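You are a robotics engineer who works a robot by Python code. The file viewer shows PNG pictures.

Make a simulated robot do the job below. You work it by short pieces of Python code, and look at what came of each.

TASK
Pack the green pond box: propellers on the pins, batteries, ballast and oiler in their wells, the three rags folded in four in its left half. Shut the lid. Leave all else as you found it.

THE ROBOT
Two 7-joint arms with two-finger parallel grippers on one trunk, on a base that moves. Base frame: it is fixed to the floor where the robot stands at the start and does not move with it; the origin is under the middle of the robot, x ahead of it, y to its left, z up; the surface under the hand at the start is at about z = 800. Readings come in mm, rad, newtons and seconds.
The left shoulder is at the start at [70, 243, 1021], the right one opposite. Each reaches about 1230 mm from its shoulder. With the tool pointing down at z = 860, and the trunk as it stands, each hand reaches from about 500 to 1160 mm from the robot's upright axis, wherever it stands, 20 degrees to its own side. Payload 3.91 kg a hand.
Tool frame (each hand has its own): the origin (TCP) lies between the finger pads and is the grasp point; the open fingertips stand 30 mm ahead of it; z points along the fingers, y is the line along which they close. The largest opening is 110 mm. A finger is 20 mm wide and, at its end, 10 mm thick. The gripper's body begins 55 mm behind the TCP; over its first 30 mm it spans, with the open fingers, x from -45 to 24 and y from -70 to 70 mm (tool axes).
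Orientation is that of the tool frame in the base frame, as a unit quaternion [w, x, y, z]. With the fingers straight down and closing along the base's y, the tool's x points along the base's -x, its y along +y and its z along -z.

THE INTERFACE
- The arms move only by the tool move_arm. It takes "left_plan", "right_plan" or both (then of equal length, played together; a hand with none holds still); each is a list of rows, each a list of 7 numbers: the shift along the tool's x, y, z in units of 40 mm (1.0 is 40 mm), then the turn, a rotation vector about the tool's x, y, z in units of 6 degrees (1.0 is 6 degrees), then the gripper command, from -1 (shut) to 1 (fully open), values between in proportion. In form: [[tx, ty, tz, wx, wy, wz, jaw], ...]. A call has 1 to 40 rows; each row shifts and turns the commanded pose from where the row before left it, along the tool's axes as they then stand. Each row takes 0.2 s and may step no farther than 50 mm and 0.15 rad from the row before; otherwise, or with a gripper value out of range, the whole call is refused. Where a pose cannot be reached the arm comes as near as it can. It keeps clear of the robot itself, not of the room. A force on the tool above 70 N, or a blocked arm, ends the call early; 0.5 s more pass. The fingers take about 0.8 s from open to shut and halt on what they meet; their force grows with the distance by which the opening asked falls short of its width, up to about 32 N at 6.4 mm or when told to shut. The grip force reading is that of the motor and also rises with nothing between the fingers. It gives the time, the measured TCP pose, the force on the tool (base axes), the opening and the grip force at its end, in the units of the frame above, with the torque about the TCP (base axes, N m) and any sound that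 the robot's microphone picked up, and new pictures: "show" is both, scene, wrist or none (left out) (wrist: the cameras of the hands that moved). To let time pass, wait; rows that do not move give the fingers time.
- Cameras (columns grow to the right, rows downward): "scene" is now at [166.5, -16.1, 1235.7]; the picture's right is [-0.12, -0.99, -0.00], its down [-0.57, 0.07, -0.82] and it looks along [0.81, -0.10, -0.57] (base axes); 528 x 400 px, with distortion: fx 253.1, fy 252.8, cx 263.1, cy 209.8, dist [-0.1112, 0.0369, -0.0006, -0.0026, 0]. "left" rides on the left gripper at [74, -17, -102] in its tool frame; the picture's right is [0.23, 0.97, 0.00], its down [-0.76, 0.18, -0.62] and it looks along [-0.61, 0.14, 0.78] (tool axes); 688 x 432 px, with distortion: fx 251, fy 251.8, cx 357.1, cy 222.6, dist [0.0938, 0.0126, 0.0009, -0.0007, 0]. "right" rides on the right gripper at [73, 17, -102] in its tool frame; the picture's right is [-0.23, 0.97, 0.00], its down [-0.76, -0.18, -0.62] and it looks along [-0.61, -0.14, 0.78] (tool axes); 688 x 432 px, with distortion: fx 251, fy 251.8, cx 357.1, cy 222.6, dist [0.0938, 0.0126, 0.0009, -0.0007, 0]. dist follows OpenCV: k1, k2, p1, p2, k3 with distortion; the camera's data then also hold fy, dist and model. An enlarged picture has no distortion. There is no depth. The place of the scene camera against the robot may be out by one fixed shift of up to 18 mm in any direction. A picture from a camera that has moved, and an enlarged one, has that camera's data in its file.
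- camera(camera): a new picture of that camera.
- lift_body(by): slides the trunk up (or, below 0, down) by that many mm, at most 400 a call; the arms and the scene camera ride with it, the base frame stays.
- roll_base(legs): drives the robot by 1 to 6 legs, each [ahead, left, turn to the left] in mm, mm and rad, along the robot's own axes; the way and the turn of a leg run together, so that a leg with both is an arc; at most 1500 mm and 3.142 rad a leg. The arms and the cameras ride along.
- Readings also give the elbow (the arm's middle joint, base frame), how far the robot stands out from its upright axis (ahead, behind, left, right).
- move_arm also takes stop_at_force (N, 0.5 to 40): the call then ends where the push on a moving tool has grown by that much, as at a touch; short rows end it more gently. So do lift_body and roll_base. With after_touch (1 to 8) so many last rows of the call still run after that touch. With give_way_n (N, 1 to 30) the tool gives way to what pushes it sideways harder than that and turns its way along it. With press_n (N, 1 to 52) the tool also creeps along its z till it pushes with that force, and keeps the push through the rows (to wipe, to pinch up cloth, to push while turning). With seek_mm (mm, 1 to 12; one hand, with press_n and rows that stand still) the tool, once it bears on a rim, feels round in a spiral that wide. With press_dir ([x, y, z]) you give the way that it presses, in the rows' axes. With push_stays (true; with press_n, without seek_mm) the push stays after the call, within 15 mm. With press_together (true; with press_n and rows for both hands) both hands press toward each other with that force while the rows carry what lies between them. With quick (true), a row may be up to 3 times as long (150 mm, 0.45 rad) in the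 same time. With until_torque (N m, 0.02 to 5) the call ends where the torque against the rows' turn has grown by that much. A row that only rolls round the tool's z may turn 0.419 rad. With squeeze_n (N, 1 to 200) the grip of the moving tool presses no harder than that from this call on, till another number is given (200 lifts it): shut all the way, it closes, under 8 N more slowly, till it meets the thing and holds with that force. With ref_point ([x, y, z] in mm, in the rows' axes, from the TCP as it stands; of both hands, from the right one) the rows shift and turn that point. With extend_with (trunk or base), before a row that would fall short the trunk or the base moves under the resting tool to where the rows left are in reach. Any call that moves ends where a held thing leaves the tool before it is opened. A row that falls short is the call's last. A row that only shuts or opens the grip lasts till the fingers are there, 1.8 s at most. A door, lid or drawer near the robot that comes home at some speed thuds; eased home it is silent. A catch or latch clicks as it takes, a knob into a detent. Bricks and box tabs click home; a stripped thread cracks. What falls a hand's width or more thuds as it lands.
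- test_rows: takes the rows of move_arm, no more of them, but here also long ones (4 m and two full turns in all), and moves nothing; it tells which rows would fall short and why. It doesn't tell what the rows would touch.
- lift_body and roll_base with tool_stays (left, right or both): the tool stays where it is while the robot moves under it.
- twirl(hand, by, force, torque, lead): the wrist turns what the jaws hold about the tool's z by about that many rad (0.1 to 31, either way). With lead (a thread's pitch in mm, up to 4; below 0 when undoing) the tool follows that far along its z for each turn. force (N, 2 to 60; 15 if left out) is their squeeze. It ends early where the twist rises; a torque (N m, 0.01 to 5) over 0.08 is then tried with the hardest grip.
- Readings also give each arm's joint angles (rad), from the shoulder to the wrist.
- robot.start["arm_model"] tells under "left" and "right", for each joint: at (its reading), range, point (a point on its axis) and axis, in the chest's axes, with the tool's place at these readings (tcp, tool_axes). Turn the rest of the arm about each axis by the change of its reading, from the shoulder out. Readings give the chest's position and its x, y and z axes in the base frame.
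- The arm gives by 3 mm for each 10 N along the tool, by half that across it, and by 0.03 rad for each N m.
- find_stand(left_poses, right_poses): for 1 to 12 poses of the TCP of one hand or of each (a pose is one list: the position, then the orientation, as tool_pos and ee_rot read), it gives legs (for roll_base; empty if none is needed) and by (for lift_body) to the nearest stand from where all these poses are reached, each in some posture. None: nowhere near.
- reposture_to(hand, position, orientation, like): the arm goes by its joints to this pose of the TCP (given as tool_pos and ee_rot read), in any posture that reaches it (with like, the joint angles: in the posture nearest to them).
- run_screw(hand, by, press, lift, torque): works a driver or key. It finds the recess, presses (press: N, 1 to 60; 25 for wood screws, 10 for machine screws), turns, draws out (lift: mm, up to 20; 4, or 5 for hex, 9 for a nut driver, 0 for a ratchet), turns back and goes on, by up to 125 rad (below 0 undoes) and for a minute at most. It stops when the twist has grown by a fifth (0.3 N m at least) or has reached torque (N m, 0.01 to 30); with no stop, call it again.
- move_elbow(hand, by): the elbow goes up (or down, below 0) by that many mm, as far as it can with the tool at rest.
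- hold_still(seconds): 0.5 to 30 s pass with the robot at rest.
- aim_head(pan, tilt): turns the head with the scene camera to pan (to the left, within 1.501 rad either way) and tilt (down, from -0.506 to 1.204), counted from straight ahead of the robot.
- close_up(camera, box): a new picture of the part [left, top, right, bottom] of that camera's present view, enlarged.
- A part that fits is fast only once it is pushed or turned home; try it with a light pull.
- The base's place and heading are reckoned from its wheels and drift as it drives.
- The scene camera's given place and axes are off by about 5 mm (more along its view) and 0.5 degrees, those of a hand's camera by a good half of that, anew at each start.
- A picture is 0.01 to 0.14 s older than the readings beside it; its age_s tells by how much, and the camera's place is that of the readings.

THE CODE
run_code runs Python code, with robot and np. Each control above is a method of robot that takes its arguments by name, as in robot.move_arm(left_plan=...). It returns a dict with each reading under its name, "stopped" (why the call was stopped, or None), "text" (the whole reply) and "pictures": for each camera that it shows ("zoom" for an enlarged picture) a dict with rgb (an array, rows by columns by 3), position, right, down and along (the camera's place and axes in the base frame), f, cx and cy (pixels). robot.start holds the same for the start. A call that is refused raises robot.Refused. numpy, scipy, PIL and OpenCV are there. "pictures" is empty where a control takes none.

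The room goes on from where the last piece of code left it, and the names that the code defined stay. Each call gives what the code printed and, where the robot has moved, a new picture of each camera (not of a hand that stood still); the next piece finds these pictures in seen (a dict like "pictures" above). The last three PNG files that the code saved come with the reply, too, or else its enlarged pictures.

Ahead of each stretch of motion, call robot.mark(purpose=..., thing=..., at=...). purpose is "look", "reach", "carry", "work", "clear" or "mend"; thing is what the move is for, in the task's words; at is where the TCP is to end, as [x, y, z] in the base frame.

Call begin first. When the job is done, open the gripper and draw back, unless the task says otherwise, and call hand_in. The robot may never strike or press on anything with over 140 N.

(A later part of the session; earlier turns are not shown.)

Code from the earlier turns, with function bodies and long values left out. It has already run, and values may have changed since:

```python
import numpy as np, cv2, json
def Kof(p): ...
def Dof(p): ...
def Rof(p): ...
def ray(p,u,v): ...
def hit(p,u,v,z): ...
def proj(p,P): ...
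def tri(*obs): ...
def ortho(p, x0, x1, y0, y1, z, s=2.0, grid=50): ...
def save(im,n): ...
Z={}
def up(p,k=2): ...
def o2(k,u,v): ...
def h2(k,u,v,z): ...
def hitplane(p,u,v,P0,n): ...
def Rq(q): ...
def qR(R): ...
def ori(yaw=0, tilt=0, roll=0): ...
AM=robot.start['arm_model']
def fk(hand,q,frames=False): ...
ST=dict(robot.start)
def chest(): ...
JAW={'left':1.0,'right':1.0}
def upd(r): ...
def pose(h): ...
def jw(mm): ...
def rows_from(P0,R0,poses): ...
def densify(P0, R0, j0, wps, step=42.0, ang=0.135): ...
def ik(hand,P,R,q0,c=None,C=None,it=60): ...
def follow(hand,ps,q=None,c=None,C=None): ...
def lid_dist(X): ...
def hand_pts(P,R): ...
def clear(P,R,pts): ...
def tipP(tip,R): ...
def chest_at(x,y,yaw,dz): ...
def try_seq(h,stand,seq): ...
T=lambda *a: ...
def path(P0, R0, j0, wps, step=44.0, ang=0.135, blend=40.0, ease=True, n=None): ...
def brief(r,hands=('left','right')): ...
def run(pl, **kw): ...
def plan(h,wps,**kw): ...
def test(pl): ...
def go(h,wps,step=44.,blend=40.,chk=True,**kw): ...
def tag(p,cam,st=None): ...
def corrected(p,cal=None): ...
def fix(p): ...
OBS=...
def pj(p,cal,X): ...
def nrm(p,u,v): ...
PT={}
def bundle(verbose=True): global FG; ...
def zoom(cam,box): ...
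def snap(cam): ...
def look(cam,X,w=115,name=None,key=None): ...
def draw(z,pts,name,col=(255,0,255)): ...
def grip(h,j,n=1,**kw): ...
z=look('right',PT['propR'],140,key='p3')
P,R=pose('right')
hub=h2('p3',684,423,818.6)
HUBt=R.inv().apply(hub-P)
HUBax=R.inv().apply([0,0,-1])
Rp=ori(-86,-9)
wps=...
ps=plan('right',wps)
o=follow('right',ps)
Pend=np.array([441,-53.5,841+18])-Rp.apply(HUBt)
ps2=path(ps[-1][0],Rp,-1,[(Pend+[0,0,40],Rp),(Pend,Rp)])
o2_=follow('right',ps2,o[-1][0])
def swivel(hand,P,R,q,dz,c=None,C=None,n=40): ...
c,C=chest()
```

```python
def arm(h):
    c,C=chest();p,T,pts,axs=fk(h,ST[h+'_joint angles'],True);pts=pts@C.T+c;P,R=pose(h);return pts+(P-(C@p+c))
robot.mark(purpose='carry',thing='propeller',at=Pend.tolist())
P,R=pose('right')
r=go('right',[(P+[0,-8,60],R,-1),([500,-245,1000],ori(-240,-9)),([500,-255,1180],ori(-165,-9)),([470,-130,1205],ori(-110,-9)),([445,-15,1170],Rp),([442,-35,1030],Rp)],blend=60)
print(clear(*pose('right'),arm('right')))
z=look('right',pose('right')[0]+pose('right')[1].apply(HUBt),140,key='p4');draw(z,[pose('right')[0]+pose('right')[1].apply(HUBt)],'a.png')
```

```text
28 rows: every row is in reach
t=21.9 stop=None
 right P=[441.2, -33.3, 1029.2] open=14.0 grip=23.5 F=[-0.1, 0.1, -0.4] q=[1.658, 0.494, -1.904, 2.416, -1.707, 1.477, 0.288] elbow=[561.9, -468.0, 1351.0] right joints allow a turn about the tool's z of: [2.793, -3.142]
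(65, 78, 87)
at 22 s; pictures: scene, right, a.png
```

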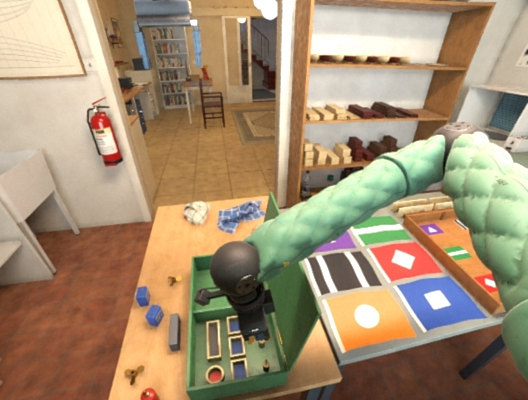

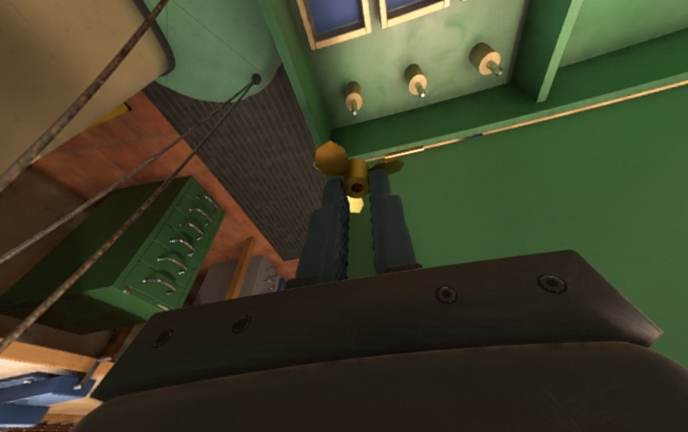

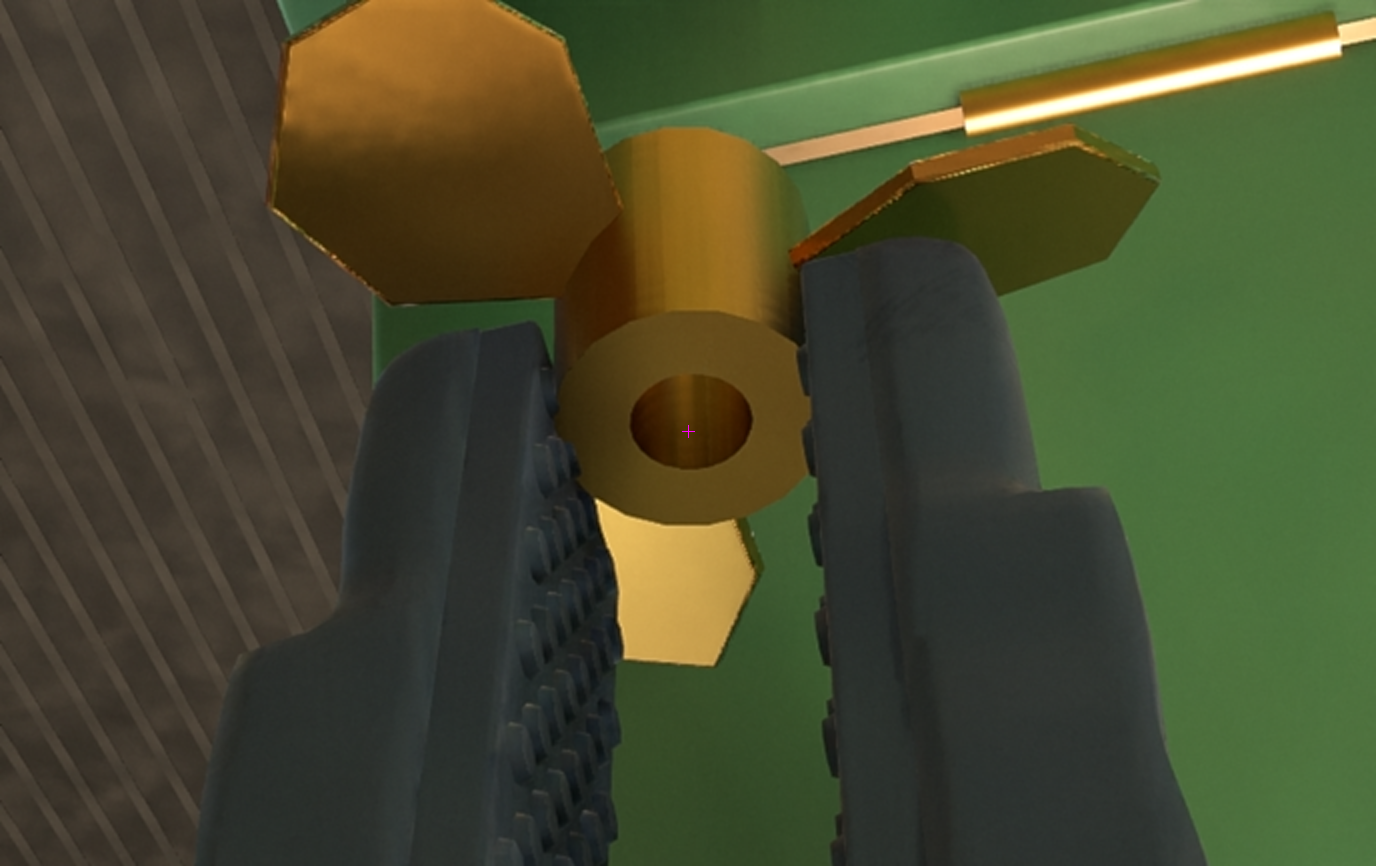

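```python
z=look('right',PT['pin2'],200,key='p5');draw(z,[PT['pin1'],PT['pin2'],PT['pin3']],'a.png')
P,R=pose('right');q,e,pts=swivel('right',P,R,ST['right_joint angles'],200);print(q.round(2).tolist(),pts[3])
r=upd(robot.move_elbow(hand='right',by=200));brief(r,['right'])
o=follow('right',plan('right',[(Pend+[0,0,40],Rp),(Pend,Rp)]));print(o[-1][0].round(2).tolist(),o[-1][2][3],clear(Pend,Rp,o[-1][2]))
```

```text
[2.06, 0.28, -2.29, 2.4, -1.58, 1.0, 0.3] [ 551.  -359.8 1549.6]
t=23.7 stop=None
 right P=[441.8, -33.0, 1029.2] open=14.0 grip=23.2 F=[-0.1, -0.1, -0.7] q=[2.042, 0.295, -2.255, 2.414, -1.592, 1.042, 0.321] elbow=[549.0, -372.0, 1539.0]
[1.79, 0.27, -2.41, 2.3, -1.91, 1.0, 0.41] [ 595.4 -358.3 1409.4] (20, 34, 4)
at 24 s; pictures: scene, a.png
```

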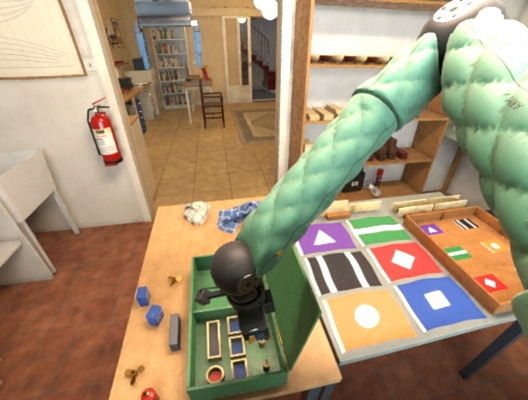

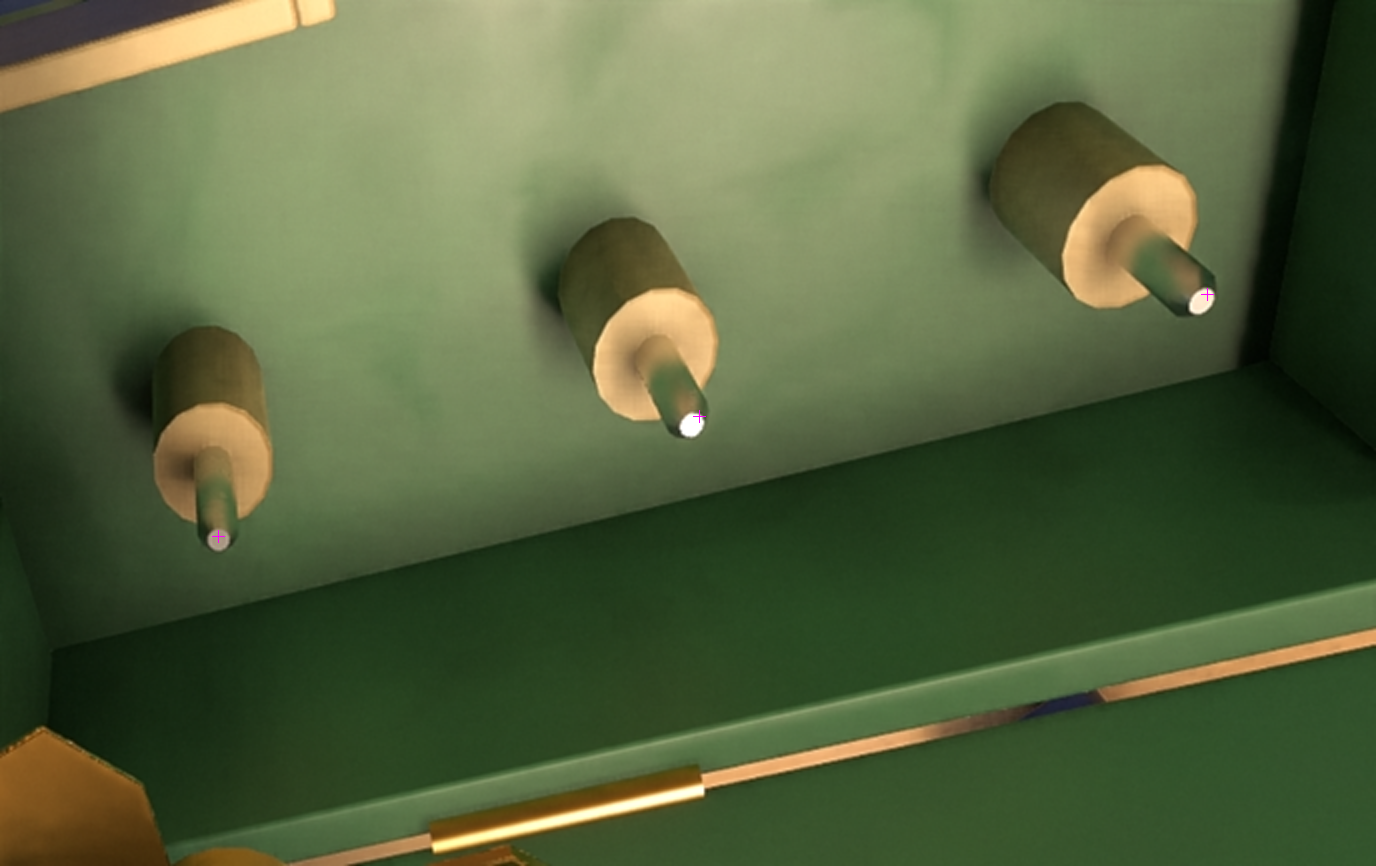

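```python
OBS['pin1'].append(('p5',218,540));OBS['pin2'].append(('p5',692,425));OBS['pin3'].append(('p5',1202,301));OBS['propR'].append(('p2',686,428))
bundle(False);print(PT['pin1'],PT['pin2'],PT['pin3'],PT['propR'])
P,R=pose('right')
for dz in (50,80,110):
    q,e,pts=swivel('right',P,R,ST['right_joint angles'],dz);o=follow('right',plan('right',[(Pend+[0,0,40],Rp),(Pend,Rp)]),q);print(dz,q.round(2).tolist(),o[-1][0].round(2).tolist(),o[-1][2][3],clear(Pend,Rp,o[-1][2]))
r=upd(robot.move_elbow(hand='right',by=90));brief(r,['right'])
def inhand(key,u,v,h,ztool):
    p=Z[key];P,R,_=p['hands'][h];X=hitplane(*o2(p,u,v),P+R.apply([0,0,ztool]),R.apply([0,0,1]));return R.inv().apply(X-P)
HUBt=inhand('p4',691,421,'right',24.9);print(HUBt)
Pa=PT['pin1']+[0,0,18+22]-Rp.apply(HUBt)
r=go('right',[(Pa+[0,6,40],Rp),(Pa,Rp)],step=30)
print(clear(*pose('right'),arm('right')))
z=look('right',PT['pin1'],140,key='p6');P,R=pose('right');draw(z,[PT['pin1'],P+R.apply(HUBt)],'a.png')
```

```text
{'scene': [0.17, 1.07, -0.95, 0.25, -0.39, 0.07, -15.69, -0.55, -7.47], 'left': [4.24, 1.12, -1.04, -0.08, 0.16, 0.09], 'right': [-1.16, -4.27, 2.63, 0.06, 0.07, 0.02]} [ 9.4  0.8 29.8]
[441.1 -53.8 865.7] [506.9 -49.6 865.5] [572.4 -45.2 866. ] [ 493.6 -173.   818.7]
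50 [2.14, 0.21, -2.35, 2.4, -1.55, 0.9, 0.3] [1.86, 0.19, -2.49, 2.3, -1.89, 0.89, 0.46] [ 595.8 -316.2 1446.3] (20, 34, 17)
80 [2.2, 0.14, -2.41, 2.4, -1.51, 0.79, 0.29] [1.9, 0.13, -2.53, 2.3, -1.89, 0.82, 0.49] [ 593.7 -287.6 1467.8] (20, 34, 25)
110 [2.27, 0.07, -2.47, 2.4, -1.47, 0.69, 0.28] [1.93, 0.09, -2.56, 2.3, -1.88, 0.77, 0.51] [ 591.2 -267.3 1481.6] (20, 34, 30)
t=24.7 stop=None
 right P=[441.2, -31.7, 1029.5] open=14.0 grip=23.3 F=[0.1, -0.2, -0.5] q=[2.208, 0.14, -2.4, 2.414, -1.524, 0.803, 0.319] elbow=[520.0, -293.0, 1620.0]
[ 4.   0.1 24.9]
5 rows: every row is in reach
t=26.7 stop=None
 right P=[441.3, -57.1, 930.5] open=14.0 grip=23.0 F=[-0.1, -0.1, -0.5] q=[1.784, 0.37, -2.283, 2.37, -1.857, 1.145, 0.358] elbow=[578.0, -412.0, 1406.0] right joints allow a turn about the tool's z of: [2.793, -3.316]
(24, 38, 22)
at 27 s; pictures: scene, right, a.png
```

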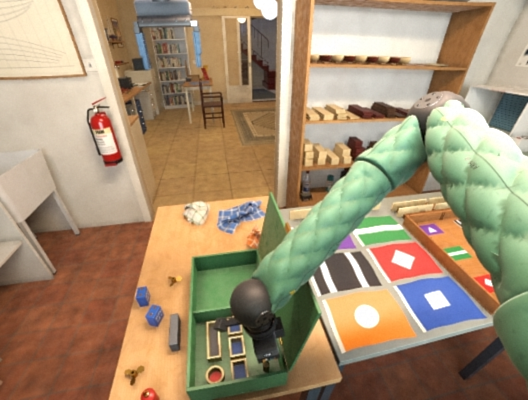

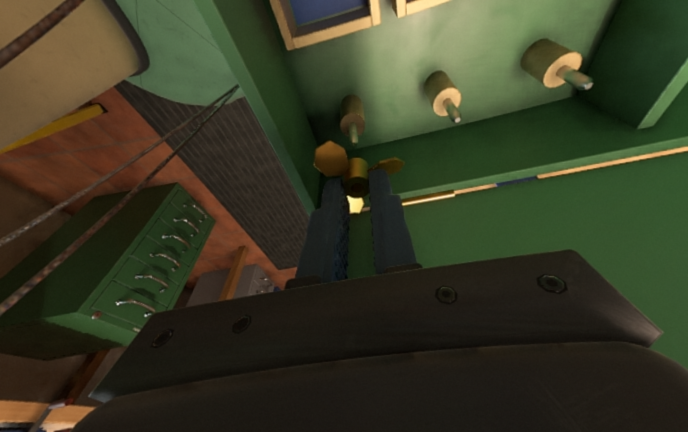

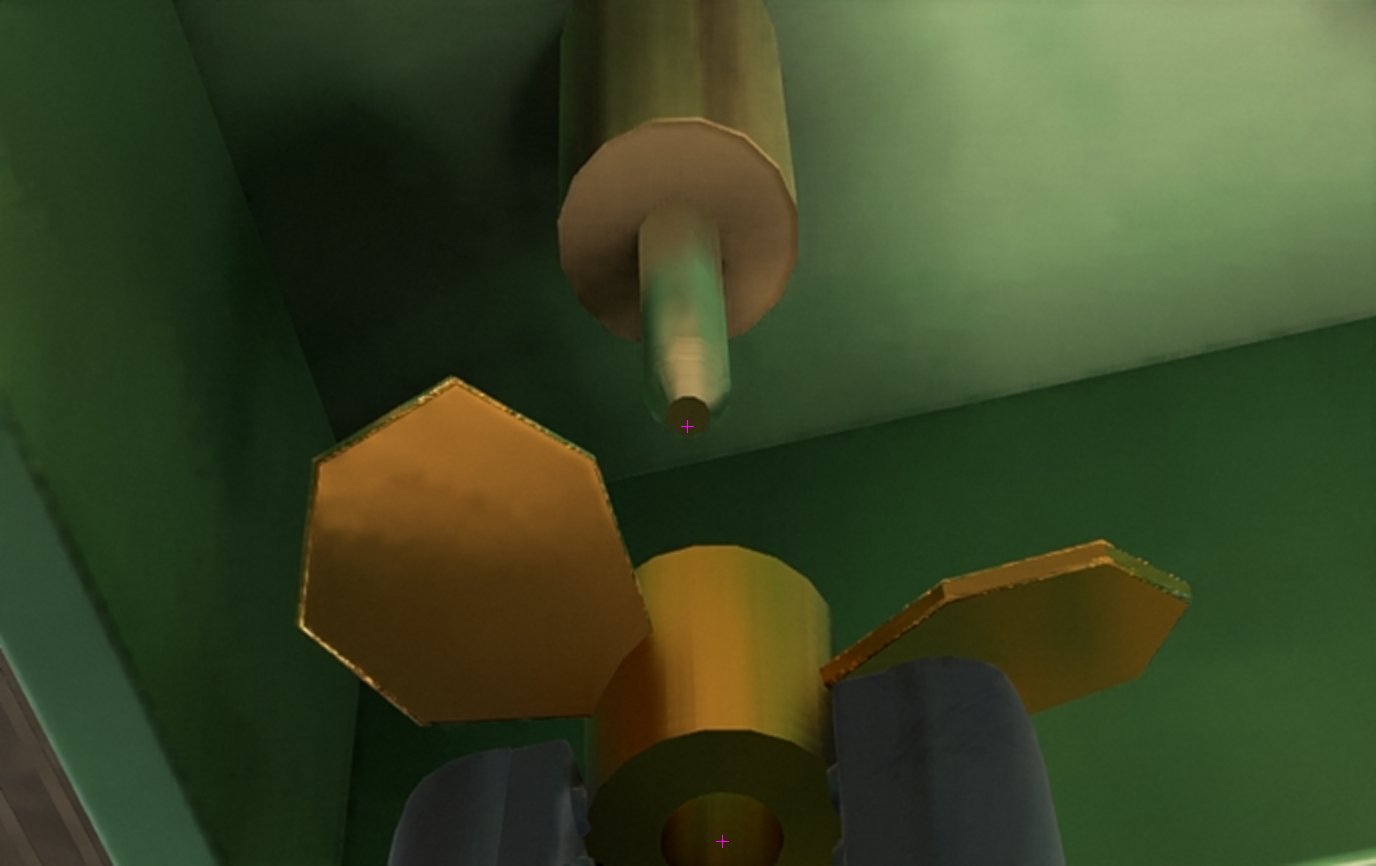

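```python
OBS['pin1'].append(('p6',688,415))
print(tri(o2('p5',218,540),o2('p6',688,415)),h2('p6',688,415,865.7),h2('p6',678,230,841))
r=upd(robot.move_elbow(hand='right',by=120));brief(r,['right'])
P,R=pose('right');A=arm('right');print(clear(P,R,A),clear(P-[0,0,45],R,A-[0,0,45]),'hub',P+R.apply(HUBt),R.apply(HUBax).round(3).tolist())
z=look('right',PT['pin1']+[0,0,5],140,key='p7');draw(z,[PT['pin1'],P+R.apply(HUBt),np.r_[(P+R.apply(HUBt+18*HUBax))[:2],865.7]],'a.png')
```

```text
(array([440.9, -56.7, 859.4]), [0.0, 0.0]) [441.3 -53.  865.7] [441.3 -52.4 841. ]
t=28.0 stop=None
 right P=[441.0, -55.8, 930.9] open=14.0 grip=22.9 F=[0.0, -0.2, -0.6] q=[2.009, 0.134, -2.505, 2.37, -1.808, 0.812, 0.463] elbow=[570.0, -293.0, 1523.0]
(26, 40, 50) (18, 32, 25) hub [441.1 -55.8 905.7] [0.0, -0.002, -1.0]
at 28 s; pictures: scene, a.png
```

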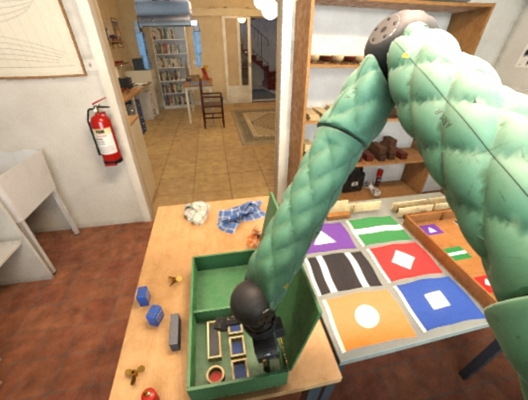

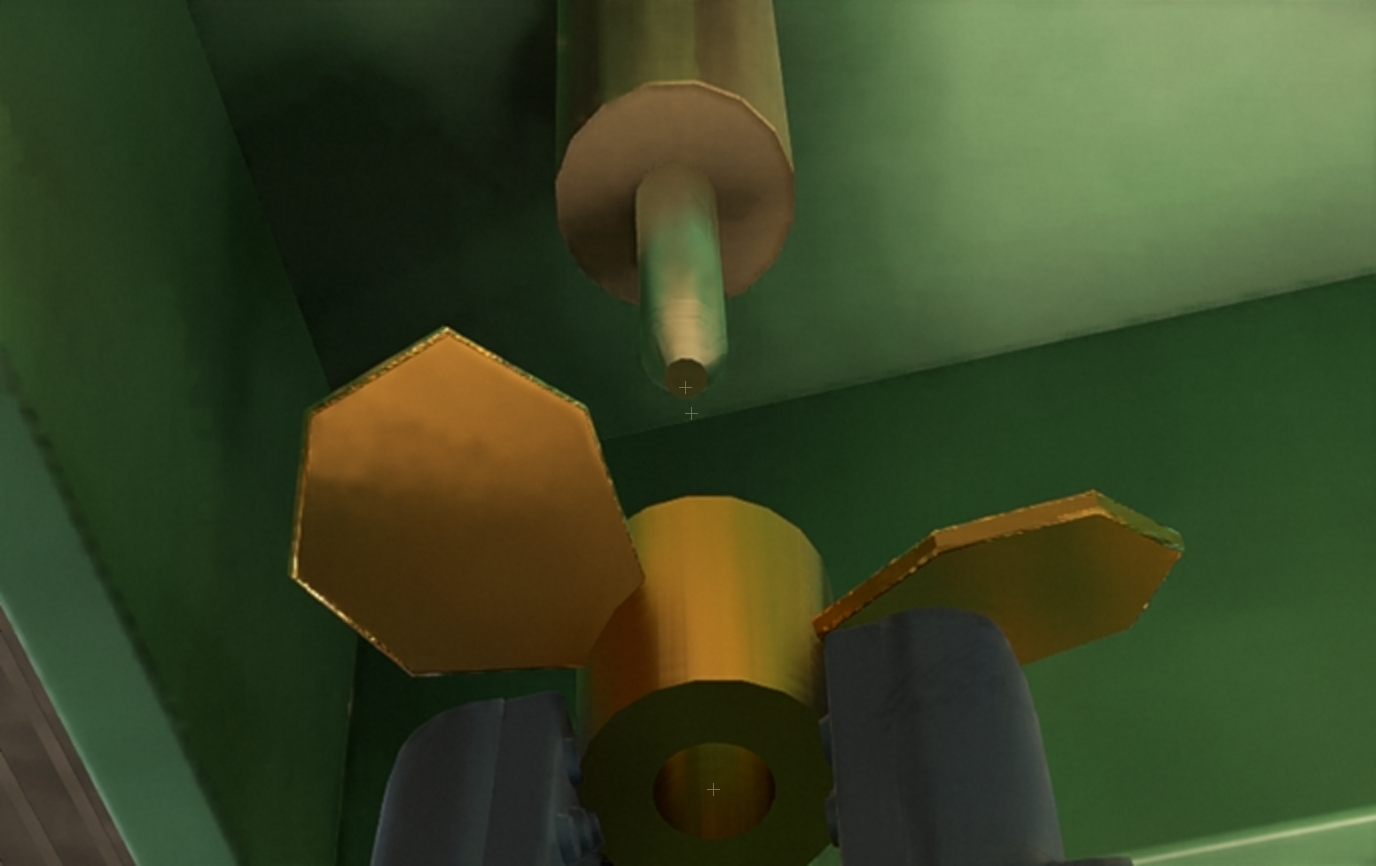

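```python
def step(h,d,j=None,n=1,**kw):
    P,R=pose(h);j=JAW[h] if j is None else j;JAW[h]=j
    row=list(R.inv().apply(np.array(d,float))/40/n)+[0,0,0,j]
    r=upd(robot.move_arm(**{h+'_plan':[[float(x) for x in row]]*n},**kw));brief(r,[h]);return r
PIN1=np.array([441.3,-53.0,865.7])
P,R=pose('right');hb=P+R.apply(HUBt+18*HUBax)
r=step('right',PIN1+[0,0,7]-hb)
P,R=pose('right');A=arm('right');hb=P+R.apply(HUBt+18*HUBax);print(hb,clear(P,R,A),clear(P-[0,0,27],R,A-[0,0,27]))
z=look('right',PT['pin1']+[0,0,5],140,key='p8');draw(z,[PIN1,P+R.apply(HUBt),np.r_[hb[:2],865.7]],'a.png')
```

```text
t=28.7 stop=None
 right P=[441.2, -52.8, 915.9] open=14.0 grip=22.9 F=[0.0, -0.2, -0.4] q=[1.946, 0.164, -2.478, 2.353, -1.838, 0.869, 0.464] elbow=[581.0, -308.0, 1491.0] right joints allow a turn about the tool's z of: [2.793, -3.491]
[441.3 -52.9 872.7] (26, 40, 40) (22, 35, 24)
at 29 s; pictures: scene, right, a.png
```

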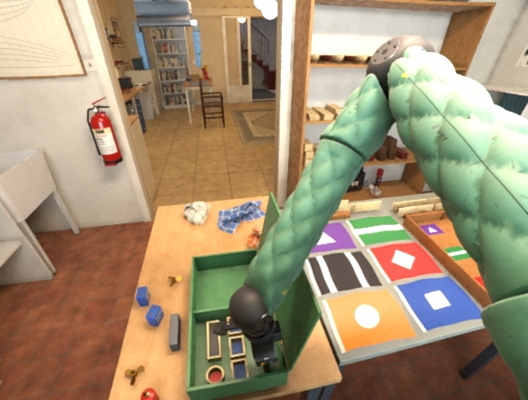

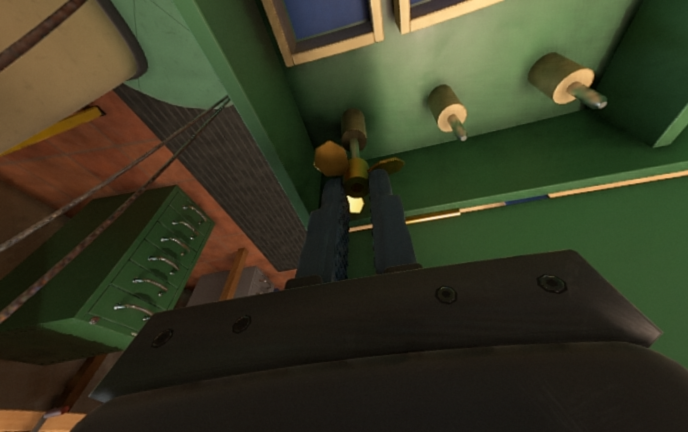

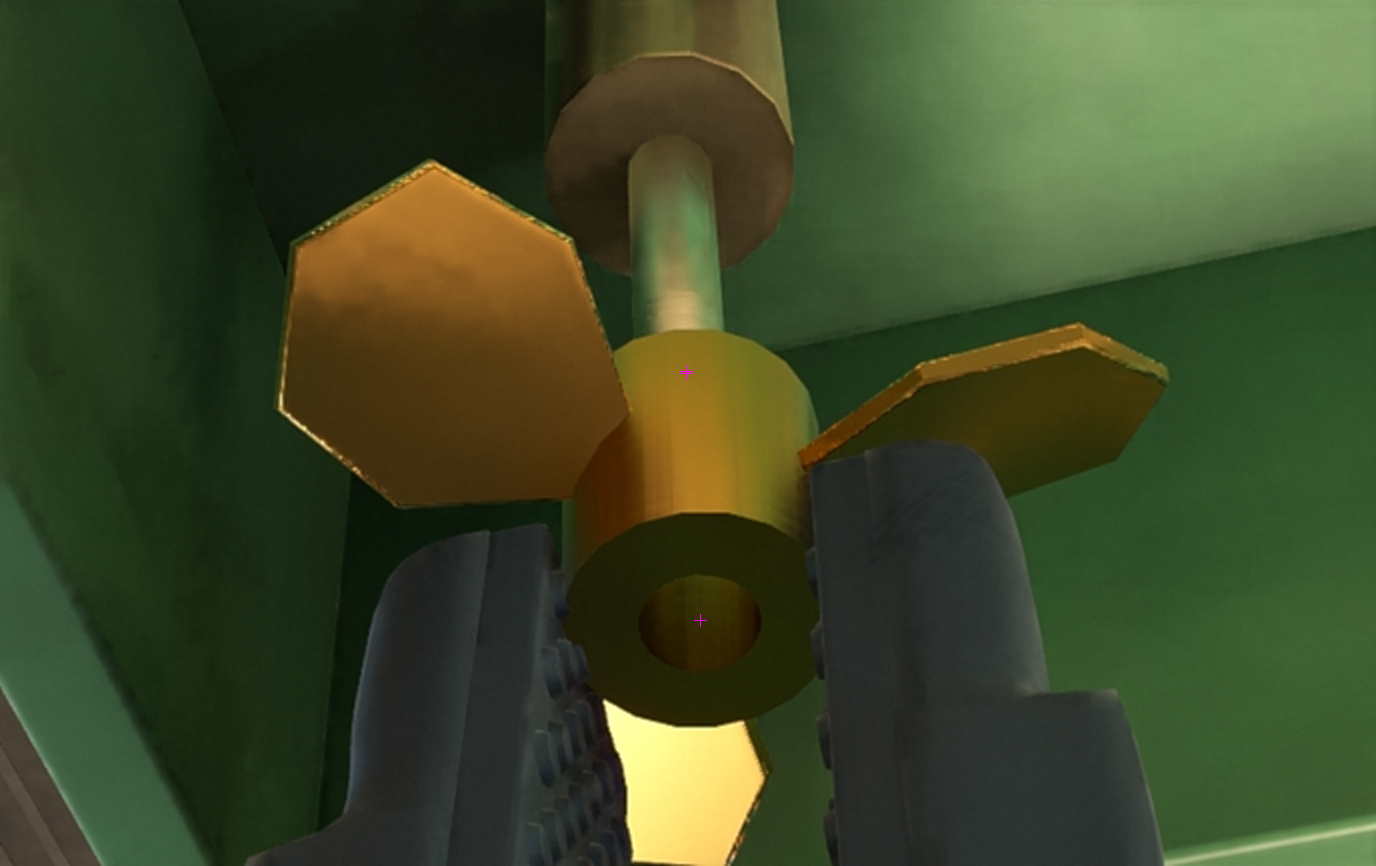

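```python
r=upd(robot.lift_body(by=-29,stop_at_force=4));brief(r,['right'])
P,R=pose('right');A=arm('right');hb=P+R.apply(HUBt+18*HUBax);print(hb,clear(P,R,A))
z=look('right',P+R.apply(HUBt)-[0,0,8],140,key='p9');draw(z,[PIN1,P+R.apply(HUBt)],'a.png')
```

```text
t=31.0 stop=None
 right P=[440.8, -52.9, 887.2] open=14.0 grip=23.3 F=[0.0, 0.1, -0.5] q=[1.944, 0.166, -2.477, 2.353, -1.84, 0.873, 0.463] elbow=[581.0, -309.0, 1462.0]
[440.9 -53.  844. ] (21, 35, 22)
at 31 s; pictures: scene, right, left, a.png
```

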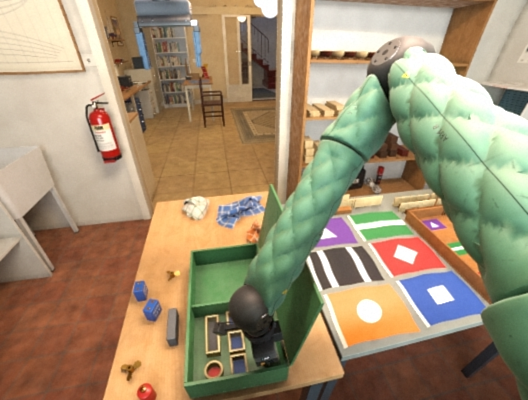

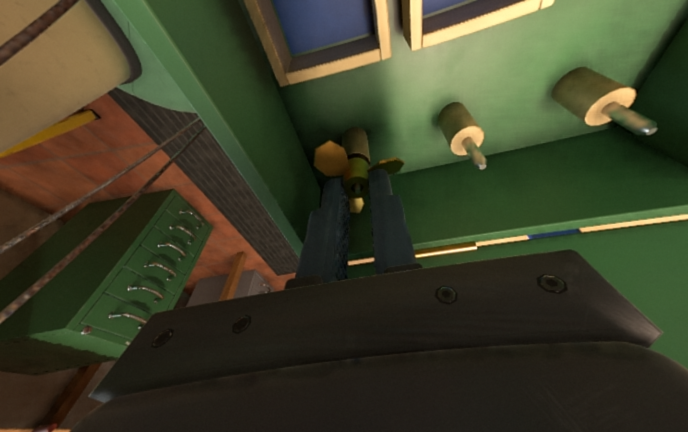

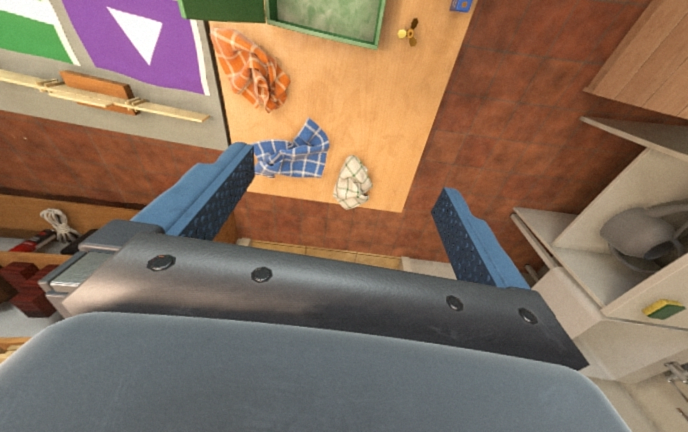

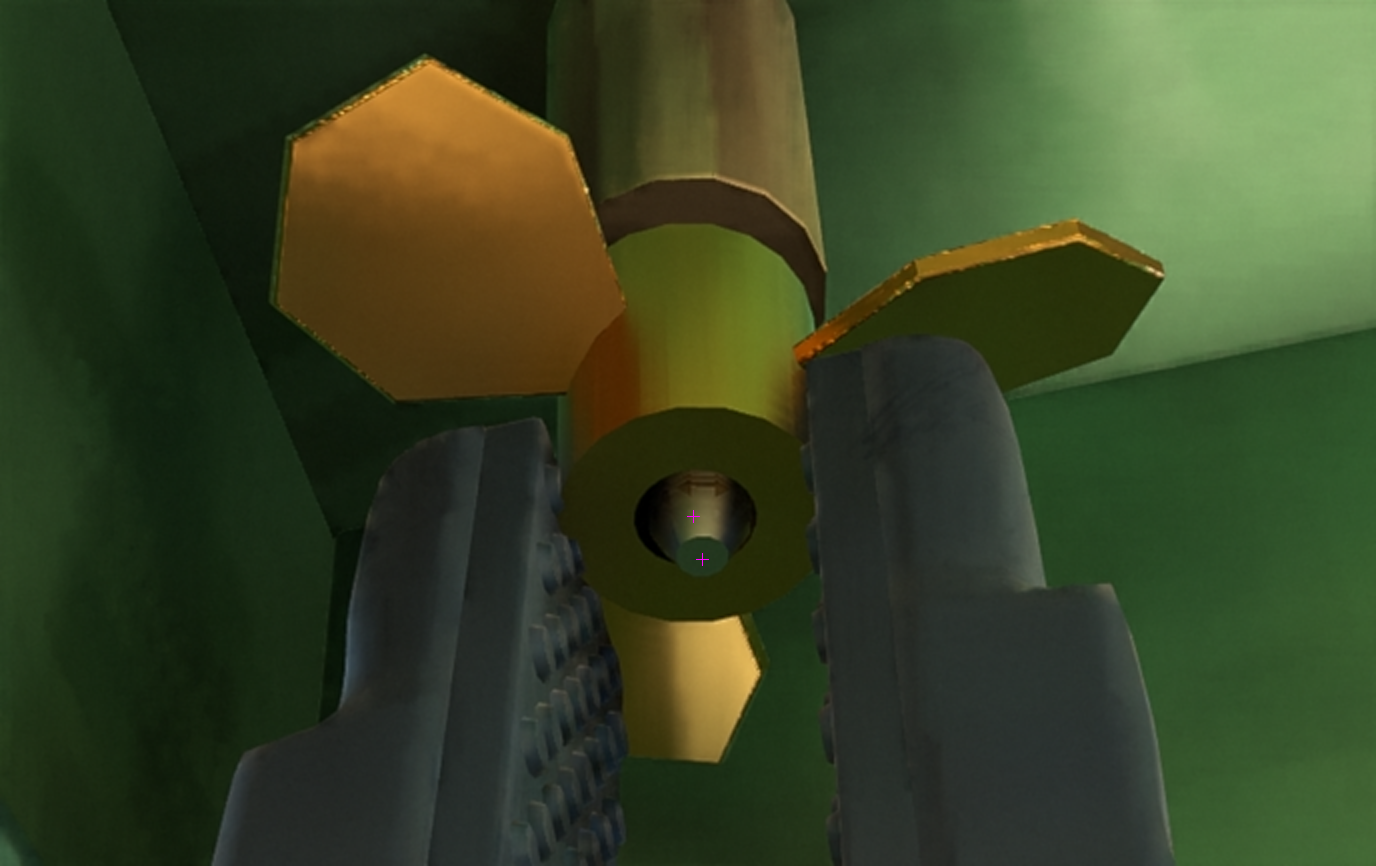

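```python
robot.mark(purpose='clear',thing='propeller',at=[442,-25,1040])
r=grip('right',jw(27),1)
P,R=pose('right');print(clear(P,R,arm('right')))
r=go('right',[(P+[0,1,35],R),([442,-25,1040],R)],blend=15)
z=look('right',[470,-20,840],300,key='p10');save(up(z),'a.png')
```

```text
t=31.8 stop=None
 right P=[440.9, -52.9, 887.2] open=26.9 grip=0.0 F=[0.0, 0.0, -0.3] q=[1.944, 0.166, -2.477, 2.351, -1.836, 0.873, 0.461] elbow=[581.0, -309.0, 1462.0] right joints allow a turn about the tool's z of: [2.793, -3.491]
(21, 35, 23)
5 rows: every row is in reach
t=33.3 stop=None
 right P=[442.3, -26.2, 1039.3] open=26.9 grip=0.1 F=[0.0, 0.1, -0.4] q=[2.053, 0.34, -2.159, 2.419, -1.511, 1.124, 0.271] elbow=[540.0, -394.0, 1515.0] right joints allow a turn about the tool's z of: [2.793, -3.142]
at 33 s; pictures: scene, right, a.png
```

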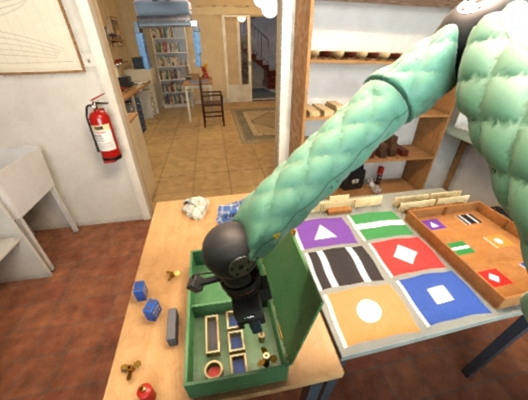

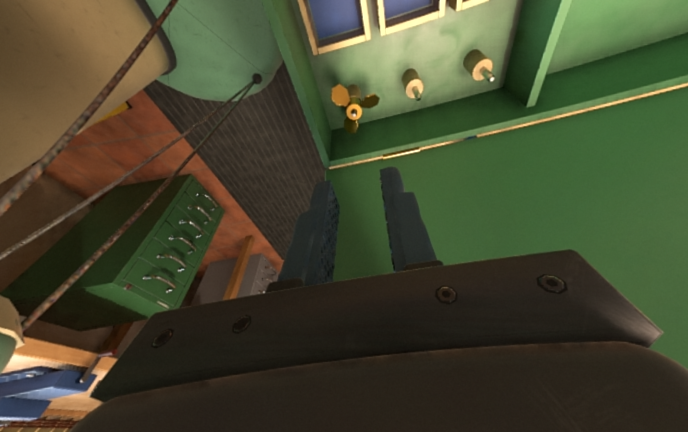

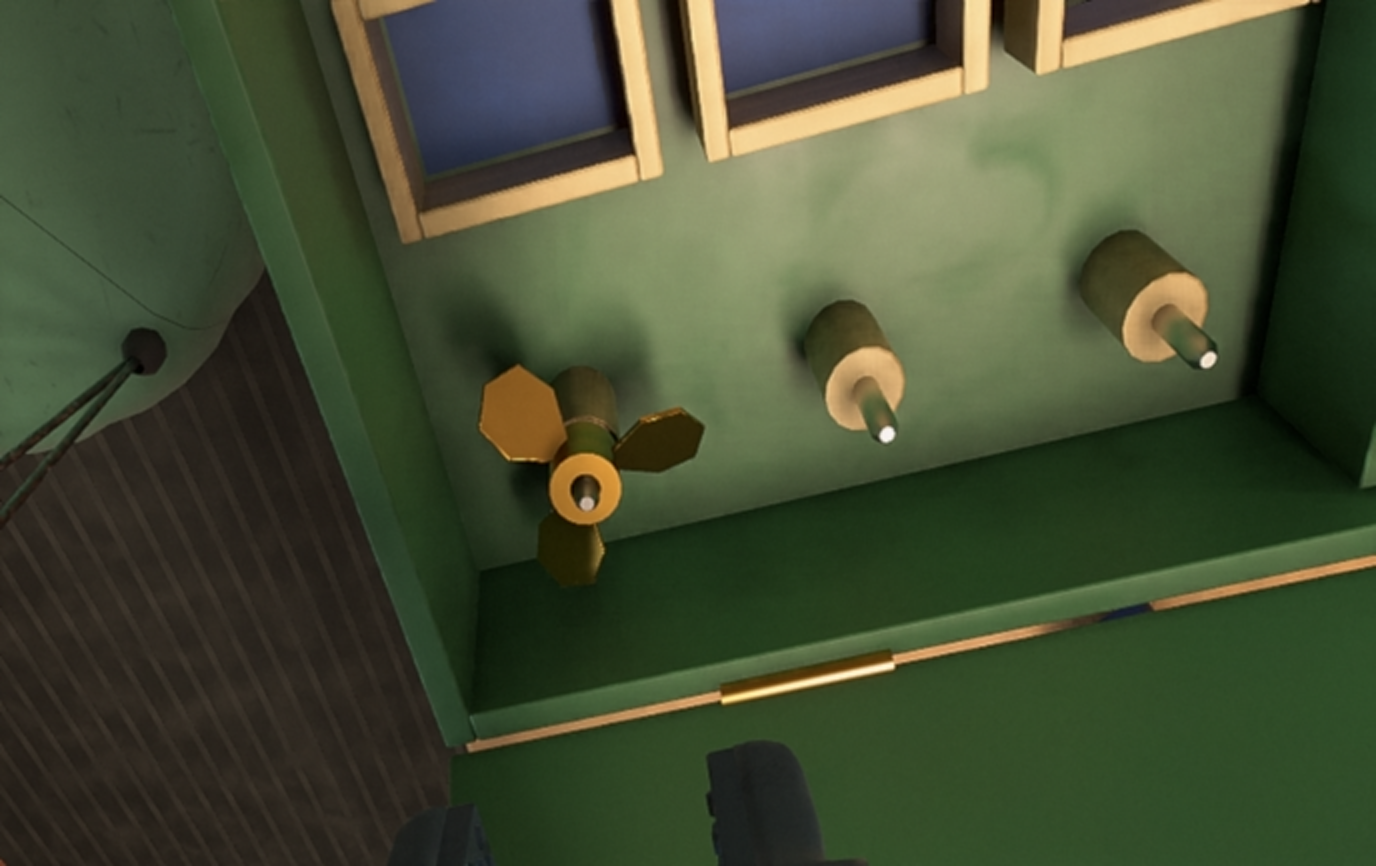

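```python
def both(wl,wr,step=44.,blend=50.,dry=False,**kw):
    pl=plan('left',wl,step=step,blend=blend);pr=plan('right',wr,step=step,blend=blend);n=max(len(pl),len(pr))
    pl=plan('left',wl,step=step,blend=blend,n=n);pr=plan('right',wr,step=step,blend=blend,n=n)
    ok=test({'left':pl,'right':pr})
    if dry: return pl,pr
    if not ok: raise RuntimeError('short')
    return run({'left':pl,'right':pr},**kw)
def hx(R):
    x=R.apply([1,0,0]);x[2]=0;return x/np.linalg.norm(x)
Rb=ori(-237.7,-20);Pb=tipP(np.array([597.1,-161.2,833])+2*hx(Rb),Rb);Pbpre=Pb-Rb.apply([0,0,65])
Rl=ori(-30,-8);Pl=tipP(np.r_[PT['propN'][:2],813.5]-4*hx(Rl),Rl)
wl=[([560,280,1100],ori(-25,-6),jw(40)),(Pl+[0,0,120],Rl,jw(28)),(Pl+[0,0,55],Rl,jw(28))]
wr=[([450,-30,1195],ori(-95,-9)),([520,-270,1200],ori(-160,-14),jw(48)),([600,-290,1060],ori(-228,-20)),(Pbpre,Rb)]
pl,pr=both(wl,wr,dry=True)
o=follow('right',pr)
for (Pn,Rn,j),(q,e,pts) in list(zip(pr,o))[::2]: print(Pn,q.round(2).tolist(),clear(Pn,Rn,pts),round(lid_dist(Pn+Rn.apply([0,0,30]))[0]))
print(clear(Pb,Rb,ik('right',Pb,Rb,o[-1][0])[2]))
o=follow('left',pl);print(o[-1][0].round(2).tolist())
```

```text
26 rows: every row is in reach
[ 443.4  -26.7 1060.7] [2.07, 0.37, -2.14, 2.41, -1.46, 1.14, 0.24] (76, 92, 143) 91
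[ 447.6  -28.8 1146.5] [2.19, 0.44, -2.05, 2.4, -1.25, 1.21, 0.2] (113, 139, 212) 103
[ 459.1  -61.5 1193.9] [2.27, 0.53, -2.04, 2.39, -1.13, 1.27, 0.25] (139, 158, 239) 86
[ 474.9 -115.5 1196.8] [2.31, 0.65, -2.13, 2.38, -1.1, 1.3, 0.37] (128, 141, 225) 52
[ 491.2 -171.1 1197.9] [2.35, 0.76, -2.21, 2.36, -1.08, 1.34, 0.49] (129, 138, 220) 61
[ 507.4 -226.6 1199. ] [2.39, 0.87, -2.3, 2.33, -1.07, 1.39, 0.61] (129, 153, 229) 103
[ 525.8 -263.6 1185.3] [2.39, 0.94, -2.36, 2.28, -1.08, 1.4, 0.77] (125, 162, 231) 131
[ 541.7 -275.2 1162. ] [2.36, 0.96, -2.39, 2.24, -1.06, 1.36, 0.95] (115, 156, 223) 137
[ 559.3 -279.8 1131.2] [2.31, 0.97, -2.42, 2.19, -1.05, 1.28, 1.14] (106, 146, 209) 140
[ 577.  -284.2 1100.2] [2.26, 0.98, -2.44, 2.15, -1.05, 1.2, 1.34] (91, 141, 199) 147
[ 591.6 -283.2 1069.6] [2.21, 0.98, -2.45, 2.12, -1.05, 1.1, 1.54] (85, 136, 190) 150
[ 605.8 -253.  1008.9] [2.1, 0.9, -2.46, 2.09, -1.09, 0.94, 1.69] (65, 103, 141) 131
[ 613.6 -202.9  939.6] [1.97, 0.78, -2.46, 2.05, -1.15, 0.77, 1.84] (31, 66, 80) 93
(14, 49, 60)
[1.72, 1.2, -2.3, 2.45, -2.13, 1.07, -2.3]
at 33 s; pictures: scene
```

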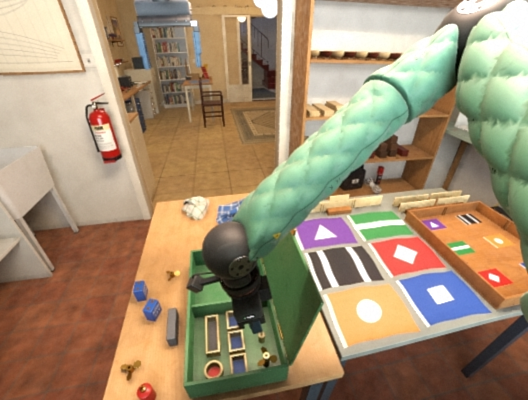

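```python
robot.mark(purpose='reach',thing='propeller',at=(Pl+[0,0,55]).tolist())
r=run({'left':pl,'right':pr})
z=look('left',PT['propN'],130,key='q1');draw(z,[PT['propN']],'a.png')
z=look('right',[597,-161,840],200,key='b2');draw(z,[[603.6,-171.4,851],[590.7,-151,851]],'b.png')
```

```text
t=39.7 stop=None
 left P=[463.1, 296.6, 898.8] open=27.7 grip=0.1 F=[-0.1, -0.2, 0.0] q=[1.625, 1.244, -2.183, 2.463, -2.131, 1.114, -2.325] elbow=[273.0, 745.0, 1280.0]
 right P=[614.8, -190.1, 922.0] open=47.2 grip=0.1 F=[-0.1, 0.0, 0.8] q=[1.73, 0.892, -2.154, 2.059, -1.349, 0.939, 1.988] elbow=[433.0, -644.0, 1328.0] left joints allow a turn about the tool's z of: [0.698, -5.411] right joints allow a turn about the tool's z of: [1.047, -4.887]
at 40 s; pictures: scene, right, left, a.png, b.png
```

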